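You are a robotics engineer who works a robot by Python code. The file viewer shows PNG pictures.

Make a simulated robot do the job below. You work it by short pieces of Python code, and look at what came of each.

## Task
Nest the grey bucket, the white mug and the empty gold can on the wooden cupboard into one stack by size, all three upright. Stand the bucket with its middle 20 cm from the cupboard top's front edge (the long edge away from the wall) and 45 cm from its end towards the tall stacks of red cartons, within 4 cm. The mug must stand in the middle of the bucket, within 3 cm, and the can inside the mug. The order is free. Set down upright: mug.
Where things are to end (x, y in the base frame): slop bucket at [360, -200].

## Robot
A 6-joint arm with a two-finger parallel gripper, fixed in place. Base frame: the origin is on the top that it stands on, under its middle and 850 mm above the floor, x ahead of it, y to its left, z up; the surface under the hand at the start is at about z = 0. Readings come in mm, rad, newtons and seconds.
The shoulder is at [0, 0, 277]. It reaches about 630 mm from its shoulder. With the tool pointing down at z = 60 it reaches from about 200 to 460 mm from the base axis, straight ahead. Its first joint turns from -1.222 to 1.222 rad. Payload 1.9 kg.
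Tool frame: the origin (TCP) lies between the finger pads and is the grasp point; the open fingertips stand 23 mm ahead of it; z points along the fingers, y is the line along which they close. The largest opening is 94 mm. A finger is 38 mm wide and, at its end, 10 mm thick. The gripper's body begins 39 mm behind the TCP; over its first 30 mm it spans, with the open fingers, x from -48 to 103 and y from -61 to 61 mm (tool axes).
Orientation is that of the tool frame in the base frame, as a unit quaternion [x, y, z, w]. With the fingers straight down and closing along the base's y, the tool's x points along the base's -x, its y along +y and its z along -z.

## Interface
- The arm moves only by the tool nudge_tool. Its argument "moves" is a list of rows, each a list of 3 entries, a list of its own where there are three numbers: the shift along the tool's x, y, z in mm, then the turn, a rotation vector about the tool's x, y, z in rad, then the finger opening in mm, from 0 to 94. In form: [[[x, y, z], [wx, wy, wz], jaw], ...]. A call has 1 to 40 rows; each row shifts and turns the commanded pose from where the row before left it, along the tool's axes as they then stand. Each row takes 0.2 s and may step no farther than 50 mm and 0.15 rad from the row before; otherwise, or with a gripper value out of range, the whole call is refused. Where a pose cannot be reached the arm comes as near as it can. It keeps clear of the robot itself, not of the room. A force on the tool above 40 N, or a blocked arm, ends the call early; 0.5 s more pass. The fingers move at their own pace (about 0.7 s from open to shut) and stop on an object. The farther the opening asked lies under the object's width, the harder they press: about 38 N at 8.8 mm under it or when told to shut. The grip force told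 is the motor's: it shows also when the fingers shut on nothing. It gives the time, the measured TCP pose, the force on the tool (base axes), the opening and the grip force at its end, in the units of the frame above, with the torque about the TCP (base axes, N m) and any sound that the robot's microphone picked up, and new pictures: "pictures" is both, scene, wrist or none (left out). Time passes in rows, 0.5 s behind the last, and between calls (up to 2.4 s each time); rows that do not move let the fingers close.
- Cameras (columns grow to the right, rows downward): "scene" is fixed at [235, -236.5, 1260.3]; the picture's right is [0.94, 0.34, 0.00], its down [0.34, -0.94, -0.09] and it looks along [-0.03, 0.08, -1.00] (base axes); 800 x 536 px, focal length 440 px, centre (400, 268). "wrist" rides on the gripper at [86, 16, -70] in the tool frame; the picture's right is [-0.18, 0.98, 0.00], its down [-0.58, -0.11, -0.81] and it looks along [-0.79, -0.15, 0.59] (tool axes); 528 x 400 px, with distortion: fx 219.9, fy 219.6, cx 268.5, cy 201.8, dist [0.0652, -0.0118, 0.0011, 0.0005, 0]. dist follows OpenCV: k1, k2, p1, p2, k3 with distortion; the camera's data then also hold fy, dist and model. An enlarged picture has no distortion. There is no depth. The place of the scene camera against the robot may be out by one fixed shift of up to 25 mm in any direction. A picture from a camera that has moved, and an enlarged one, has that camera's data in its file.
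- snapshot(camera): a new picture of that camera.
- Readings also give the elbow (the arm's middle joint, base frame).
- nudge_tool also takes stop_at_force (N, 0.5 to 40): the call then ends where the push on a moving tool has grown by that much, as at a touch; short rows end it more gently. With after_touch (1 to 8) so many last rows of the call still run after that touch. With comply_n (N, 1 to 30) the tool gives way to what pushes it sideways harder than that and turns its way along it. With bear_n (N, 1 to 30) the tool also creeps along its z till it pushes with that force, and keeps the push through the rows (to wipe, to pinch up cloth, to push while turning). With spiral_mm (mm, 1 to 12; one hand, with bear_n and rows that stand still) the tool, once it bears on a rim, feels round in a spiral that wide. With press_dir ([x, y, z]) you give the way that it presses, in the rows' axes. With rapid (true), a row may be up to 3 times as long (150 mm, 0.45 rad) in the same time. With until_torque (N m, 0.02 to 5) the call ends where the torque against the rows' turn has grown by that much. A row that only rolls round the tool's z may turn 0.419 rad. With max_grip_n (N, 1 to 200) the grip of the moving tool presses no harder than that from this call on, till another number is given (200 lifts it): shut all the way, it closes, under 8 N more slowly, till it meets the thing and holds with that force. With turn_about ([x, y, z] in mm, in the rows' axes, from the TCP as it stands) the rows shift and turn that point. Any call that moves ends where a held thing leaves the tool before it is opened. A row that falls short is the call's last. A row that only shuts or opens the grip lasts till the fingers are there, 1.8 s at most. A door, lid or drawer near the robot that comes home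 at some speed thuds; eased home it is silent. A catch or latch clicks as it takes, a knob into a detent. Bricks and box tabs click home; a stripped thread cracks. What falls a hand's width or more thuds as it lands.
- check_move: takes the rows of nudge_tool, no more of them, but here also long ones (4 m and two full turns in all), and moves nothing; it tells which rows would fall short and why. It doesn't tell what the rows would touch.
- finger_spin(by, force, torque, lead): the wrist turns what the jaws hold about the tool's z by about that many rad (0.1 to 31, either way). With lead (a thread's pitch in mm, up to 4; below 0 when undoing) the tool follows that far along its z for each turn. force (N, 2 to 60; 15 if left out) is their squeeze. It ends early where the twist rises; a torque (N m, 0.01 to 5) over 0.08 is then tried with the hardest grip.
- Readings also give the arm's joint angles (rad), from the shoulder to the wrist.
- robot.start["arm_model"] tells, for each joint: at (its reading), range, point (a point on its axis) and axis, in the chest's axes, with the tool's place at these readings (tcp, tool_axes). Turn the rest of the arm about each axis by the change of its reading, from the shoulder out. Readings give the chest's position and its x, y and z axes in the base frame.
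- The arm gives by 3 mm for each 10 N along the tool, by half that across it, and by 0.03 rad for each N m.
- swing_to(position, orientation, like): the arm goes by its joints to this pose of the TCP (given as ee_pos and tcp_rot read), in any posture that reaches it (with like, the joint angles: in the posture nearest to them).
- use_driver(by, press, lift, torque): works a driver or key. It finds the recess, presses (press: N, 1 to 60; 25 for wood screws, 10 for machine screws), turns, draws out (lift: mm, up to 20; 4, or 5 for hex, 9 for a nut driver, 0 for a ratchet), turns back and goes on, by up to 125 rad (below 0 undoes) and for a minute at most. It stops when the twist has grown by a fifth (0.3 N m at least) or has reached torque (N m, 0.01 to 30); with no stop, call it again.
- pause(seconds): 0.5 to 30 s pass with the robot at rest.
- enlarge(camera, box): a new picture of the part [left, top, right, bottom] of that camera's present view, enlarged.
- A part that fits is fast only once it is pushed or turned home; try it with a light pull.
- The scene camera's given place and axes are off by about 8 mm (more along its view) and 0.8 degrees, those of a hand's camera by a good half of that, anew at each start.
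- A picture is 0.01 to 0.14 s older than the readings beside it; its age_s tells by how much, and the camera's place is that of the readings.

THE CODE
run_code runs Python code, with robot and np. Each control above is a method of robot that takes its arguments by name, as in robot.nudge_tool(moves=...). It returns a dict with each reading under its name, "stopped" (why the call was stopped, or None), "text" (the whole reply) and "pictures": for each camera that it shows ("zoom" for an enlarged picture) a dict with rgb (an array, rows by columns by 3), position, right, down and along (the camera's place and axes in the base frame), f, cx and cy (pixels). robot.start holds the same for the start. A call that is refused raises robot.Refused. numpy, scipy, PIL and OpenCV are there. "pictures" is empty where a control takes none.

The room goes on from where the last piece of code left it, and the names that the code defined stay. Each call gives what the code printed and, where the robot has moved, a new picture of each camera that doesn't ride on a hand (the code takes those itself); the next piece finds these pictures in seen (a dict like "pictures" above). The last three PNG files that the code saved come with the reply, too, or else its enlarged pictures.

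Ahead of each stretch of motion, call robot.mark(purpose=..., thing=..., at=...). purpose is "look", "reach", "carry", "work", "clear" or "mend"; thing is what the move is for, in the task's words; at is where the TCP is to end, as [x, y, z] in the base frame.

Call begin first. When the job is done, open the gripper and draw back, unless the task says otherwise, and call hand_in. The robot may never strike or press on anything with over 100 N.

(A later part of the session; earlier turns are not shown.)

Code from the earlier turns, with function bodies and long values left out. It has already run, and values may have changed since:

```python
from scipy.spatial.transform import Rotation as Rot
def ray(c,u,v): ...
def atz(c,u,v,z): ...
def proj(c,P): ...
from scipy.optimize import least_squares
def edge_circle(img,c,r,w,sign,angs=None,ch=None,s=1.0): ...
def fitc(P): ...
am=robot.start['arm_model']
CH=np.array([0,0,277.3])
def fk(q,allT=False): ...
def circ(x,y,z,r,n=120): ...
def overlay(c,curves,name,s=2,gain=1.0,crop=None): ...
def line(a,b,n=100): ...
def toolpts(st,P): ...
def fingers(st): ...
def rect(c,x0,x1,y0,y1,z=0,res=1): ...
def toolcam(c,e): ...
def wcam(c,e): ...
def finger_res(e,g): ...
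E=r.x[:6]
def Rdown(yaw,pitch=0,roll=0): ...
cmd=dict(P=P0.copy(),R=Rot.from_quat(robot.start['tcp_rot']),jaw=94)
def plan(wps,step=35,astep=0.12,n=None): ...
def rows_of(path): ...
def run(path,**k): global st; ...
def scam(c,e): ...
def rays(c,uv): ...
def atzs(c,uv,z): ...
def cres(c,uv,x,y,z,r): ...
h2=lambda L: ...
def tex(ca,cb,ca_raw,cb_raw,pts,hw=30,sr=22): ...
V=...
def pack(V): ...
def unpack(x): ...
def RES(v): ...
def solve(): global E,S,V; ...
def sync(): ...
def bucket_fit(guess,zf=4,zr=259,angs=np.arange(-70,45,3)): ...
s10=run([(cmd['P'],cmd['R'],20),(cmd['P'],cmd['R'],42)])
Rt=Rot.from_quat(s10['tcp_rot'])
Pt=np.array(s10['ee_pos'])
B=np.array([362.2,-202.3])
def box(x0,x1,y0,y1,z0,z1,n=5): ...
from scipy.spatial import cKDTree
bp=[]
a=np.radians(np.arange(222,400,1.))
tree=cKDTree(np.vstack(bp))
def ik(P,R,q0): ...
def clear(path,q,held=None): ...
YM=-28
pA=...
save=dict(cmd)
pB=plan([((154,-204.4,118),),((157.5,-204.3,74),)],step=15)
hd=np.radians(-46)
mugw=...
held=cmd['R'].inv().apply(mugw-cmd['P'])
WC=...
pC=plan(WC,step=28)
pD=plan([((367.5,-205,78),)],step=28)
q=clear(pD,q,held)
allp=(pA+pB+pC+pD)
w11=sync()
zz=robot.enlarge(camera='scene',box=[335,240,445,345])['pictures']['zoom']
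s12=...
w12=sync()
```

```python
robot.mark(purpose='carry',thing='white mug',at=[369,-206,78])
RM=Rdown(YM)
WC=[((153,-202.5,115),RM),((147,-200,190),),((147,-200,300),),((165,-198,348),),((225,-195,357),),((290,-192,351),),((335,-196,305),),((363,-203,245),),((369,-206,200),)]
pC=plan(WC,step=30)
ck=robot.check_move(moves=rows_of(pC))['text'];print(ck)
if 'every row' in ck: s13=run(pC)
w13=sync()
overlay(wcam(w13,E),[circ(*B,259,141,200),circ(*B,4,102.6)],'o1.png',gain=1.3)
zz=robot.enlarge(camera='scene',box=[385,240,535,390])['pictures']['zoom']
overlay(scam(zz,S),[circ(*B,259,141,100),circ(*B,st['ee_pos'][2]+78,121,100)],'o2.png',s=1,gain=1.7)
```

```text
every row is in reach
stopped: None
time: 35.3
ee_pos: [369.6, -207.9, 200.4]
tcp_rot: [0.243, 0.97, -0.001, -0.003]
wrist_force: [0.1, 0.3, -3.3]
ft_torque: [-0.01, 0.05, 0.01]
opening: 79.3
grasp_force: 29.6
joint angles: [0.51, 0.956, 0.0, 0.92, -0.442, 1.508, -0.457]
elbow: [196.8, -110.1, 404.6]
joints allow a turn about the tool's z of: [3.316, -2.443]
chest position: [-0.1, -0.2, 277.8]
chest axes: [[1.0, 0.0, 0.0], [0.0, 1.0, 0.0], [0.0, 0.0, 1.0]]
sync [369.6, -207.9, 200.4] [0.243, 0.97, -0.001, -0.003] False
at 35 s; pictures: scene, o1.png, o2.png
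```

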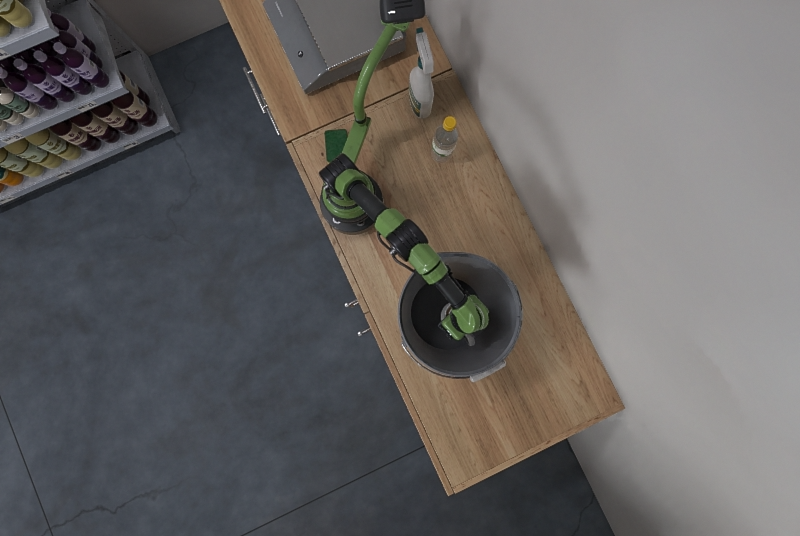

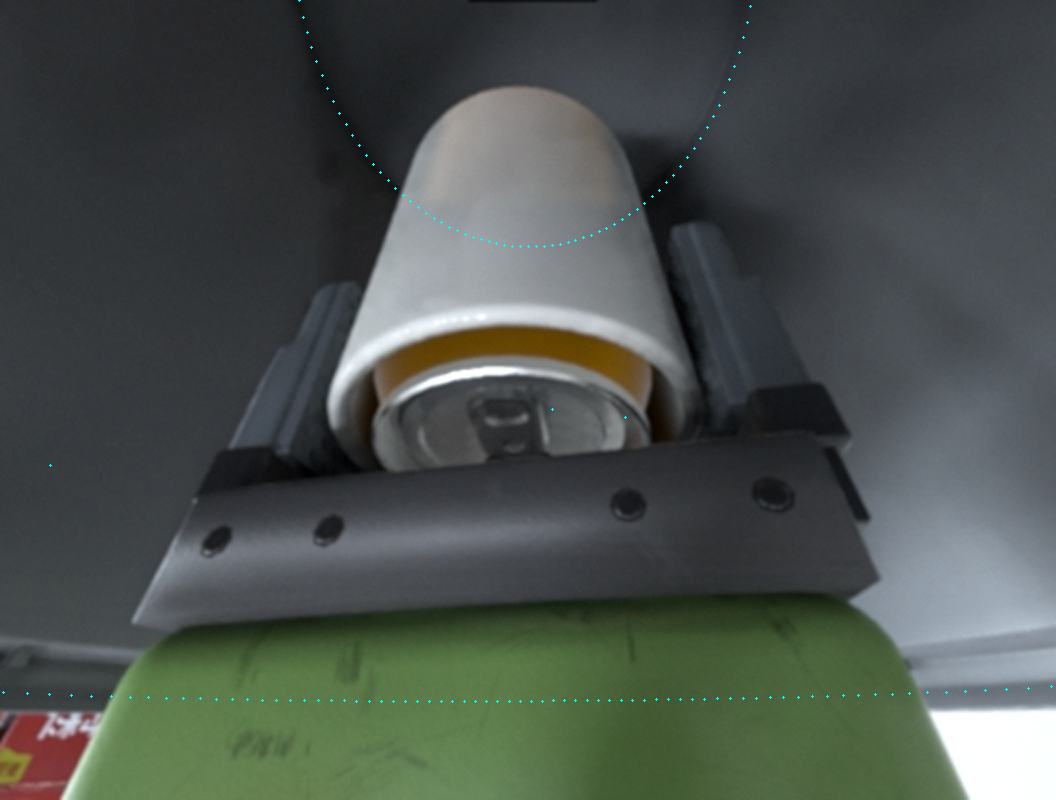

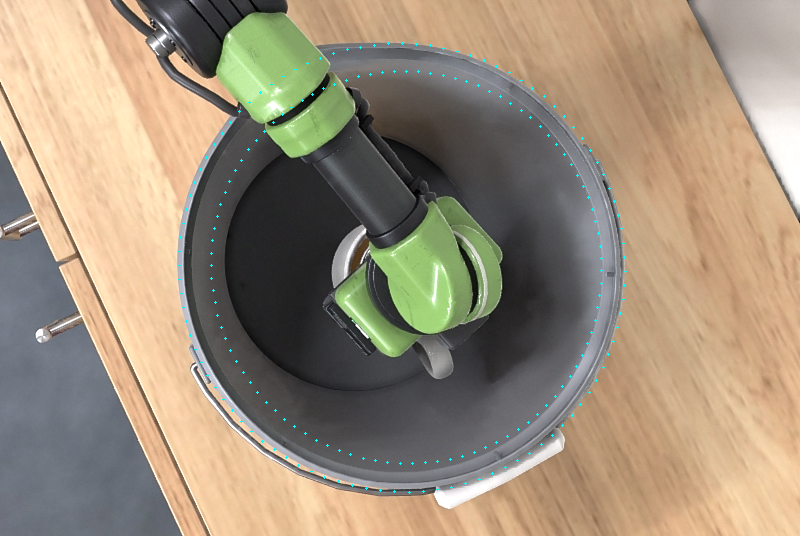

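```python
robot.mark(purpose='carry',thing='white mug',at=[368.5,-206,78])
s14=run(plan([((368.5,-206,103),RM)],step=22))
if not s14['stopped'] and np.hypot(*s14['wrist_force'][:2])<2.5:
    s14=run(plan([((368.5,-206,73),RM)],step=3),stop_at_force=3)
w14=sync()
overlay(wcam(w14,E),[circ(*B,4,102.6)],'o1.png',gain=1.3)
bucket_fit(B)
```

```text
stopped: None
time: 36.9
ee_pos: [371.2, -206.5, 102.9]
tcp_rot: [0.243, 0.97, -0.002, 0.002]
wrist_force: [0.2, 0.8, -4.1]
ft_torque: [0.01, 0.01, 0.0]
opening: 79.3
grasp_force: 29.3
joint angles: [0.508, 1.121, 0.0, 1.065, -0.304, 1.115, -0.318]
elbow: [210.0, -117.4, 367.5]
joints allow a turn about the tool's z of: [3.316, -2.618]
chest position: [-0.1, -0.2, 277.8]
chest axes: [[1.0, 0.0, 0.0], [0.0, 1.0, 0.0], [0.0, 0.0, 1.0]]
stopped: stopped in row 11: the force on the tool changed by as much as was asked; the commanded pose now lies on the row's line, as far along as the tool got
time: 39.7
ee_pos: [367.5, -206.2, 78.2]
tcp_rot: [0.243, 0.97, -0.002, 0.002]
wrist_force: [0.3, -0.3, -2.1]
ft_torque: [0.03, -0.03, 0.0]
opening: 79.3
grasp_force: 29.2
joint angles: [0.51, 1.18, 0.0, 1.061, -0.283, 1.045, -0.298]
elbow: [215.9, -120.5, 354.2]
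joints allow a turn about the tool's z of: [3.316, -2.618]
chest position: [-0.1, -0.2, 277.8]
chest axes: [[1.0, 0.0, 0.0], [0.0, 1.0, 0.0], [0.0, 0.0, 1.0]]
stopped in row 11: the force on the tool changed by as much as was asked; the commanded pose now lies on the row's line, as far along as the tool got
sync [367.5, -206.2, 78.2] [0.243, 0.97, -0.002, 0.002] False
z 4 [ 358.3 -203. ] 0.4
z 259 [ 361.7 -202. ] 0.77
at 40 s; pictures: scene, o1.png, o2.png
```

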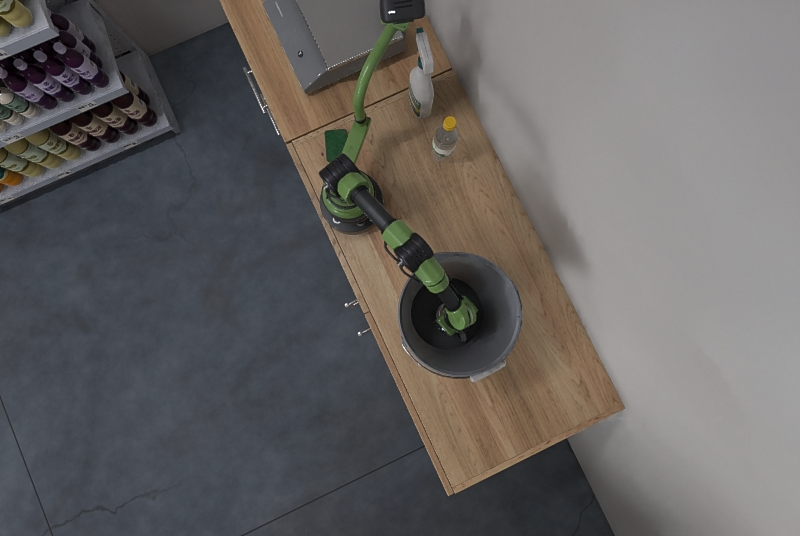

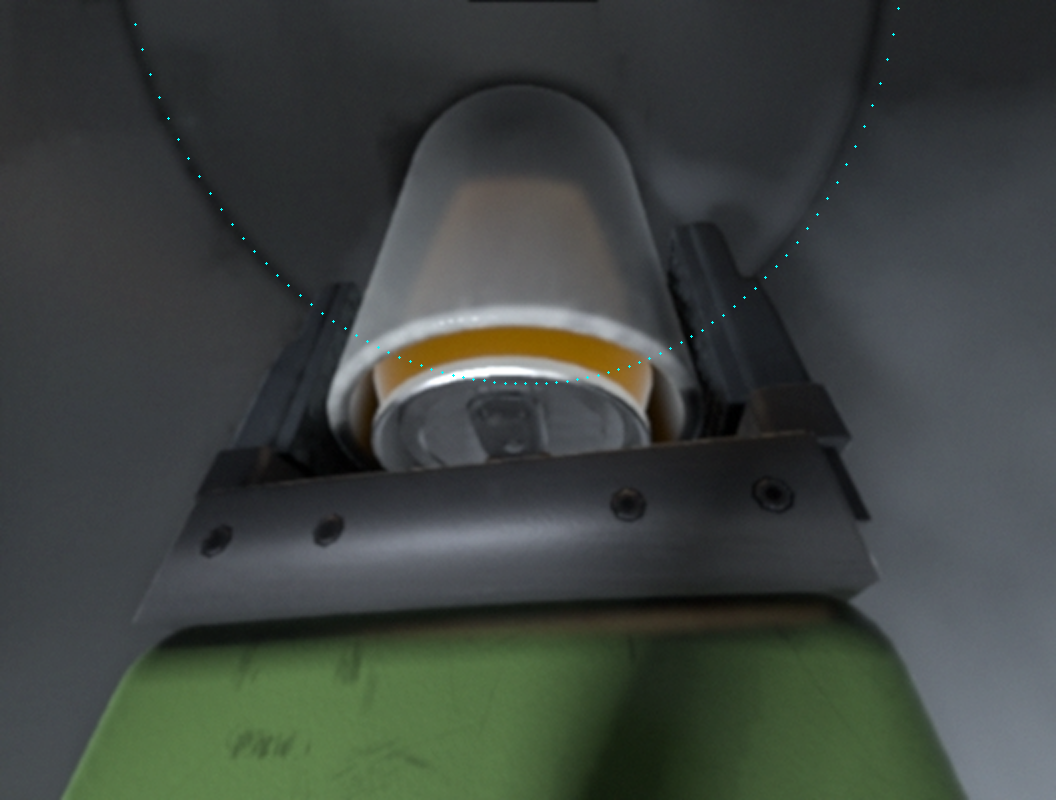

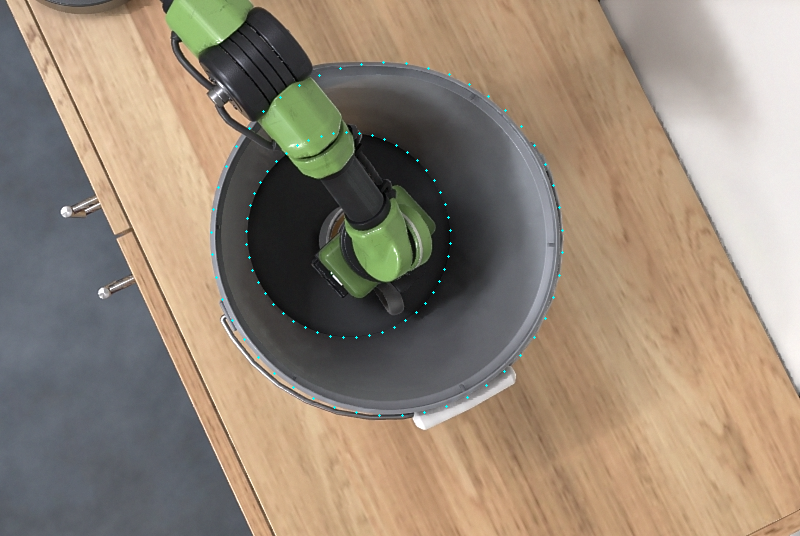

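```python
robot.mark(purpose='clear',thing='white mug',at=[285,-60,355])
s15=run([(cmd['P'],cmd['R'],94)])
p=plan([((367.5,-206,130),RM,94),((367.5,-206,200),),((358,-200,255),),((328,-180,320),),((285,-60,355),)],step=32)
clear(p,s15['joint angles'])
ck=robot.check_move(moves=rows_of(p))['text'];print(ck)
if 'every row' in ck and s15['opening']>90: s16=run(p)
w16=sync()
bucket_fit(B)
zf=robot.enlarge(camera='scene',box=[405,275,490,352])['pictures']['zoom']
overlay(scam(zf,S),[circ(367.5,-206.2,98,40,40),circ(*B,4,102.6,60)],'o3.png',s=1,gain=2.0)
overlay(w16,[],'o1.png',gain=1.3)
```

```text
stopped: None
time: 40.2
ee_pos: [367.6, -206.3, 78.4]
tcp_rot: [0.243, 0.97, -0.002, 0.002]
wrist_force: [-0.2, 0.6, 0.1]
mean force: [-0.01, 0.19, -1.17]
ft_torque: [0.02, 0.02, -0.02]
opening: 93.9
grasp_force: 0.0
joint angles: [0.51, 1.18, 0.0, 1.061, -0.283, 1.047, -0.298]
elbow: [215.9, -120.5, 354.2]
joints allow a turn about the tool's z of: [3.316, -2.618]
chest position: [-0.1, -0.2, 277.8]
chest axes: [[1.0, 0.0, 0.0], [0.0, 1.0, 0.0], [0.0, 0.0, 1.0]]
[ 368. -206.   97.] [ 0.51  1.13  1.07 -0.3   1.09 -0.31] 0.0 {'fing': 43, 'body': 61, 'cam': 17, 'ring': 82, 'j6': 76, 'fore': 55, 'elb': 54}
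[ 368. -206.  129.] [ 0.51  1.06  1.07 -0.33  1.19 -0.35] 0.0 {'fing': 46, 'body': 65, 'cam': 22, 'ring': 86, 'j6': 82, 'fore': 72, 'elb': 71}
[ 368. -206.  160.] [ 0.51  1.    1.04 -0.36  1.3  -0.39] 0.0 {'fing': 50, 'body': 68, 'cam': 30, 'ring': 89, 'j6': 93, 'fore': 90, 'elb': 85}
[ 368. -206.  192.] [ 0.51  0.95  0.99 -0.41  1.43 -0.43] 0.0 {'fing': 54, 'body': 72, 'cam': 39, 'ring': 98, 'j6': 109, 'fore': 108, 'elb': 96}
[ 365. -205.  223.] [ 0.51  0.9   0.93 -0.46  1.56 -0.48] 0.0 {'fing': 59, 'body': 78, 'cam': 50, 'ring': 112, 'j6': 131, 'fore': 127, 'elb': 107}
[ 358. -200.  254.] [ 0.51  0.83  0.92 -0.5   1.67 -0.52] 0.0 {'fing': 63, 'body': 88, 'cam': 66, 'ring': 128, 'j6': 156, 'fore': 146, 'elb': 121}
[ 347. -194.  285.] [ 0.51  0.75  0.92 -0.55  1.77 -0.57] 0.0 {'fing': 62, 'body': 97, 'cam': 88, 'ring': 140, 'j6': 182, 'fore': 167, 'elb': 136}
[ 333. -185.  313.] [ 0.51  0.66  0.96 -0.58  1.84 -0.6 ] 0.0 {'fing': 61, 'body': 110, 'cam': 110, 'ring': 152, 'j6': 201, 'fore': 188, 'elb': 152}
[ 321. -171.  328.] [ 0.49  0.58  1.04 -0.58  1.84 -0.58] 0.0 {'fing': 58, 'body': 116, 'cam': 123, 'ring': 158, 'j6': 208, 'fore': 203, 'elb': 166}
[ 310. -149.  340.] [ 0.45  0.48  1.15 -0.58  1.83 -0.53] 0.0 {'fing': 58, 'body': 120, 'cam': 135, 'ring': 161, 'j6': 211, 'fore': 214, 'elb': 179}
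[ 300. -120.  349.] [ 0.38  0.39  1.26 -0.56  1.8  -0.46] 0.0 {'fing': 65, 'body': 127, 'cam': 149, 'ring': 161, 'j6': 213, 'fore': 222, 'elb': 190}
[290. -84. 354.] [ 0.28  0.3   1.37 -0.55  1.78 -0.34] 0.0 {'fing': 71, 'body': 133, 'cam': 165, 'ring': 162, 'j6': 216, 'fore': 225, 'elb': 199}
[285. -60. 355.] [ 0.21  0.25  1.43 -0.54  1.75 -0.26] 0.0 {'fing': 72, 'body': 134, 'cam': 176, 'ring': 163, 'j6': 218, 'fore': 226, 'elb': 203}
every row is in reach
stopped: None
time: 43.4
ee_pos: [285.1, -61.1, 355.6]
tcp_rot: [0.239, 0.971, 0.001, -0.001]
wrist_force: [-0.8, 0.3, 0.3]
ft_torque: [-0.01, 0.05, -0.02]
opening: 93.9
grasp_force: 0.0
joint angles: [0.215, 0.253, 0.0, 1.426, -0.541, 1.759, -0.276]
elbow: [85.2, -20.2, 520.5]
joints allow a turn about the tool's z of: [3.142, -2.618]
chest position: [-0.1, -0.2, 277.8]
chest axes: [[1.0, 0.0, 0.0], [0.0, 1.0, 0.0], [0.0, 0.0, 1.0]]
sync [285.1, -61.1, 355.6] [0.239, 0.971, 0.001, -0.001] False
z 4 [ 357.8 -203. ] 0.56
z 259 [ 361.8 -202.3] 0.86
at 43 s; pictures: scene, o2.png, o3.png, o1.png
```

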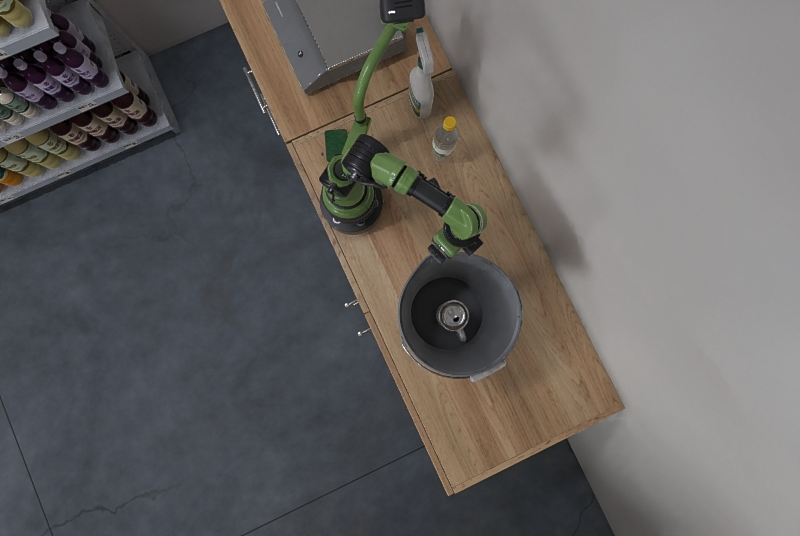

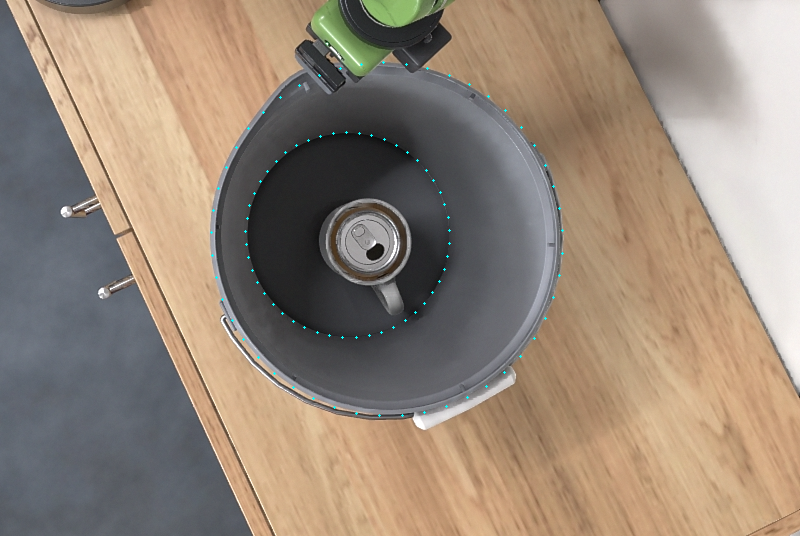

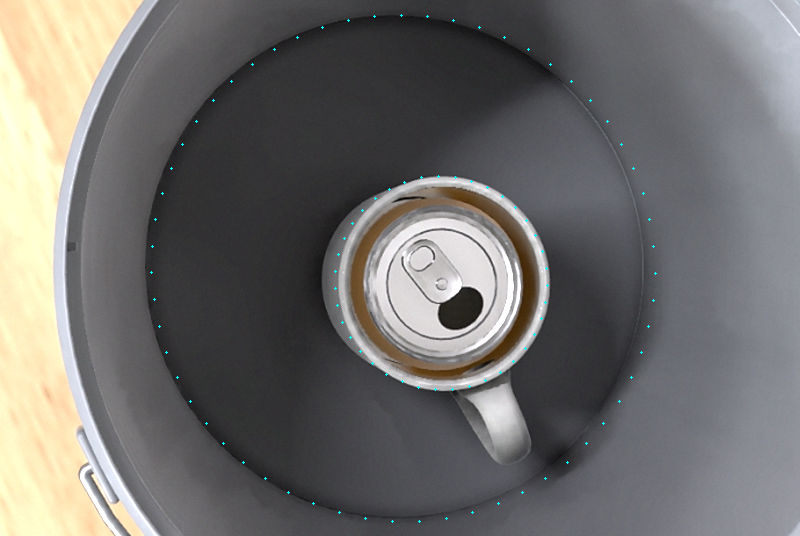

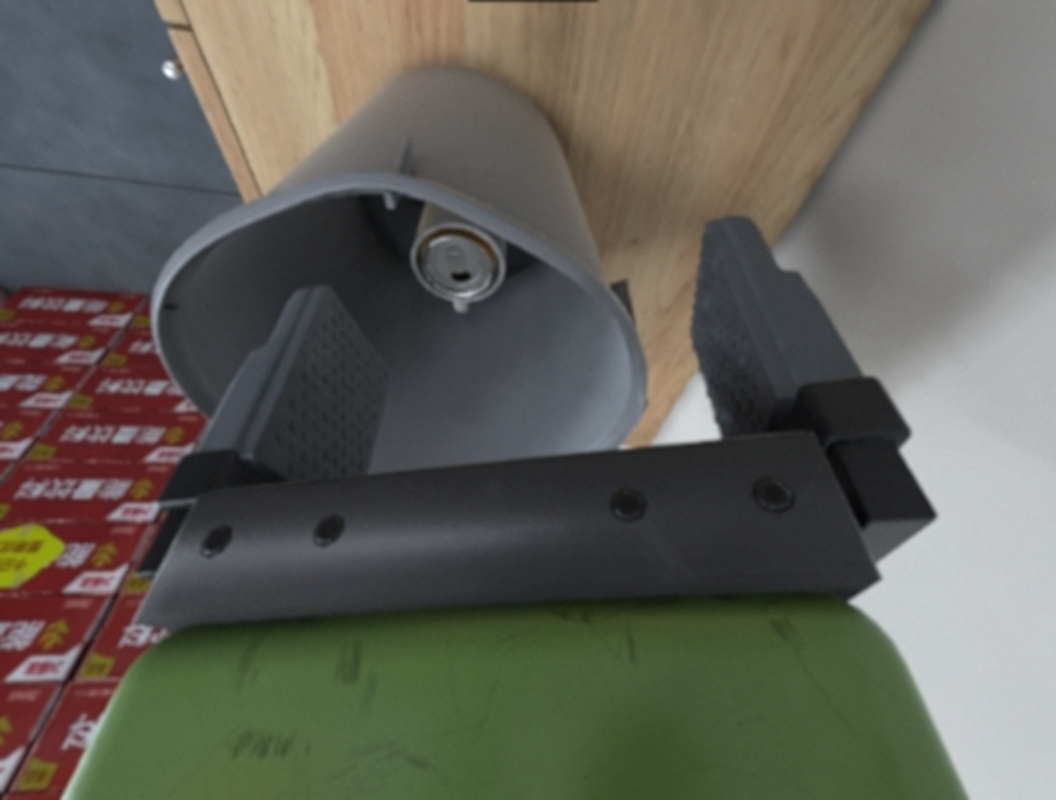

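Request:
hand_in()

```text
Handed in.
```

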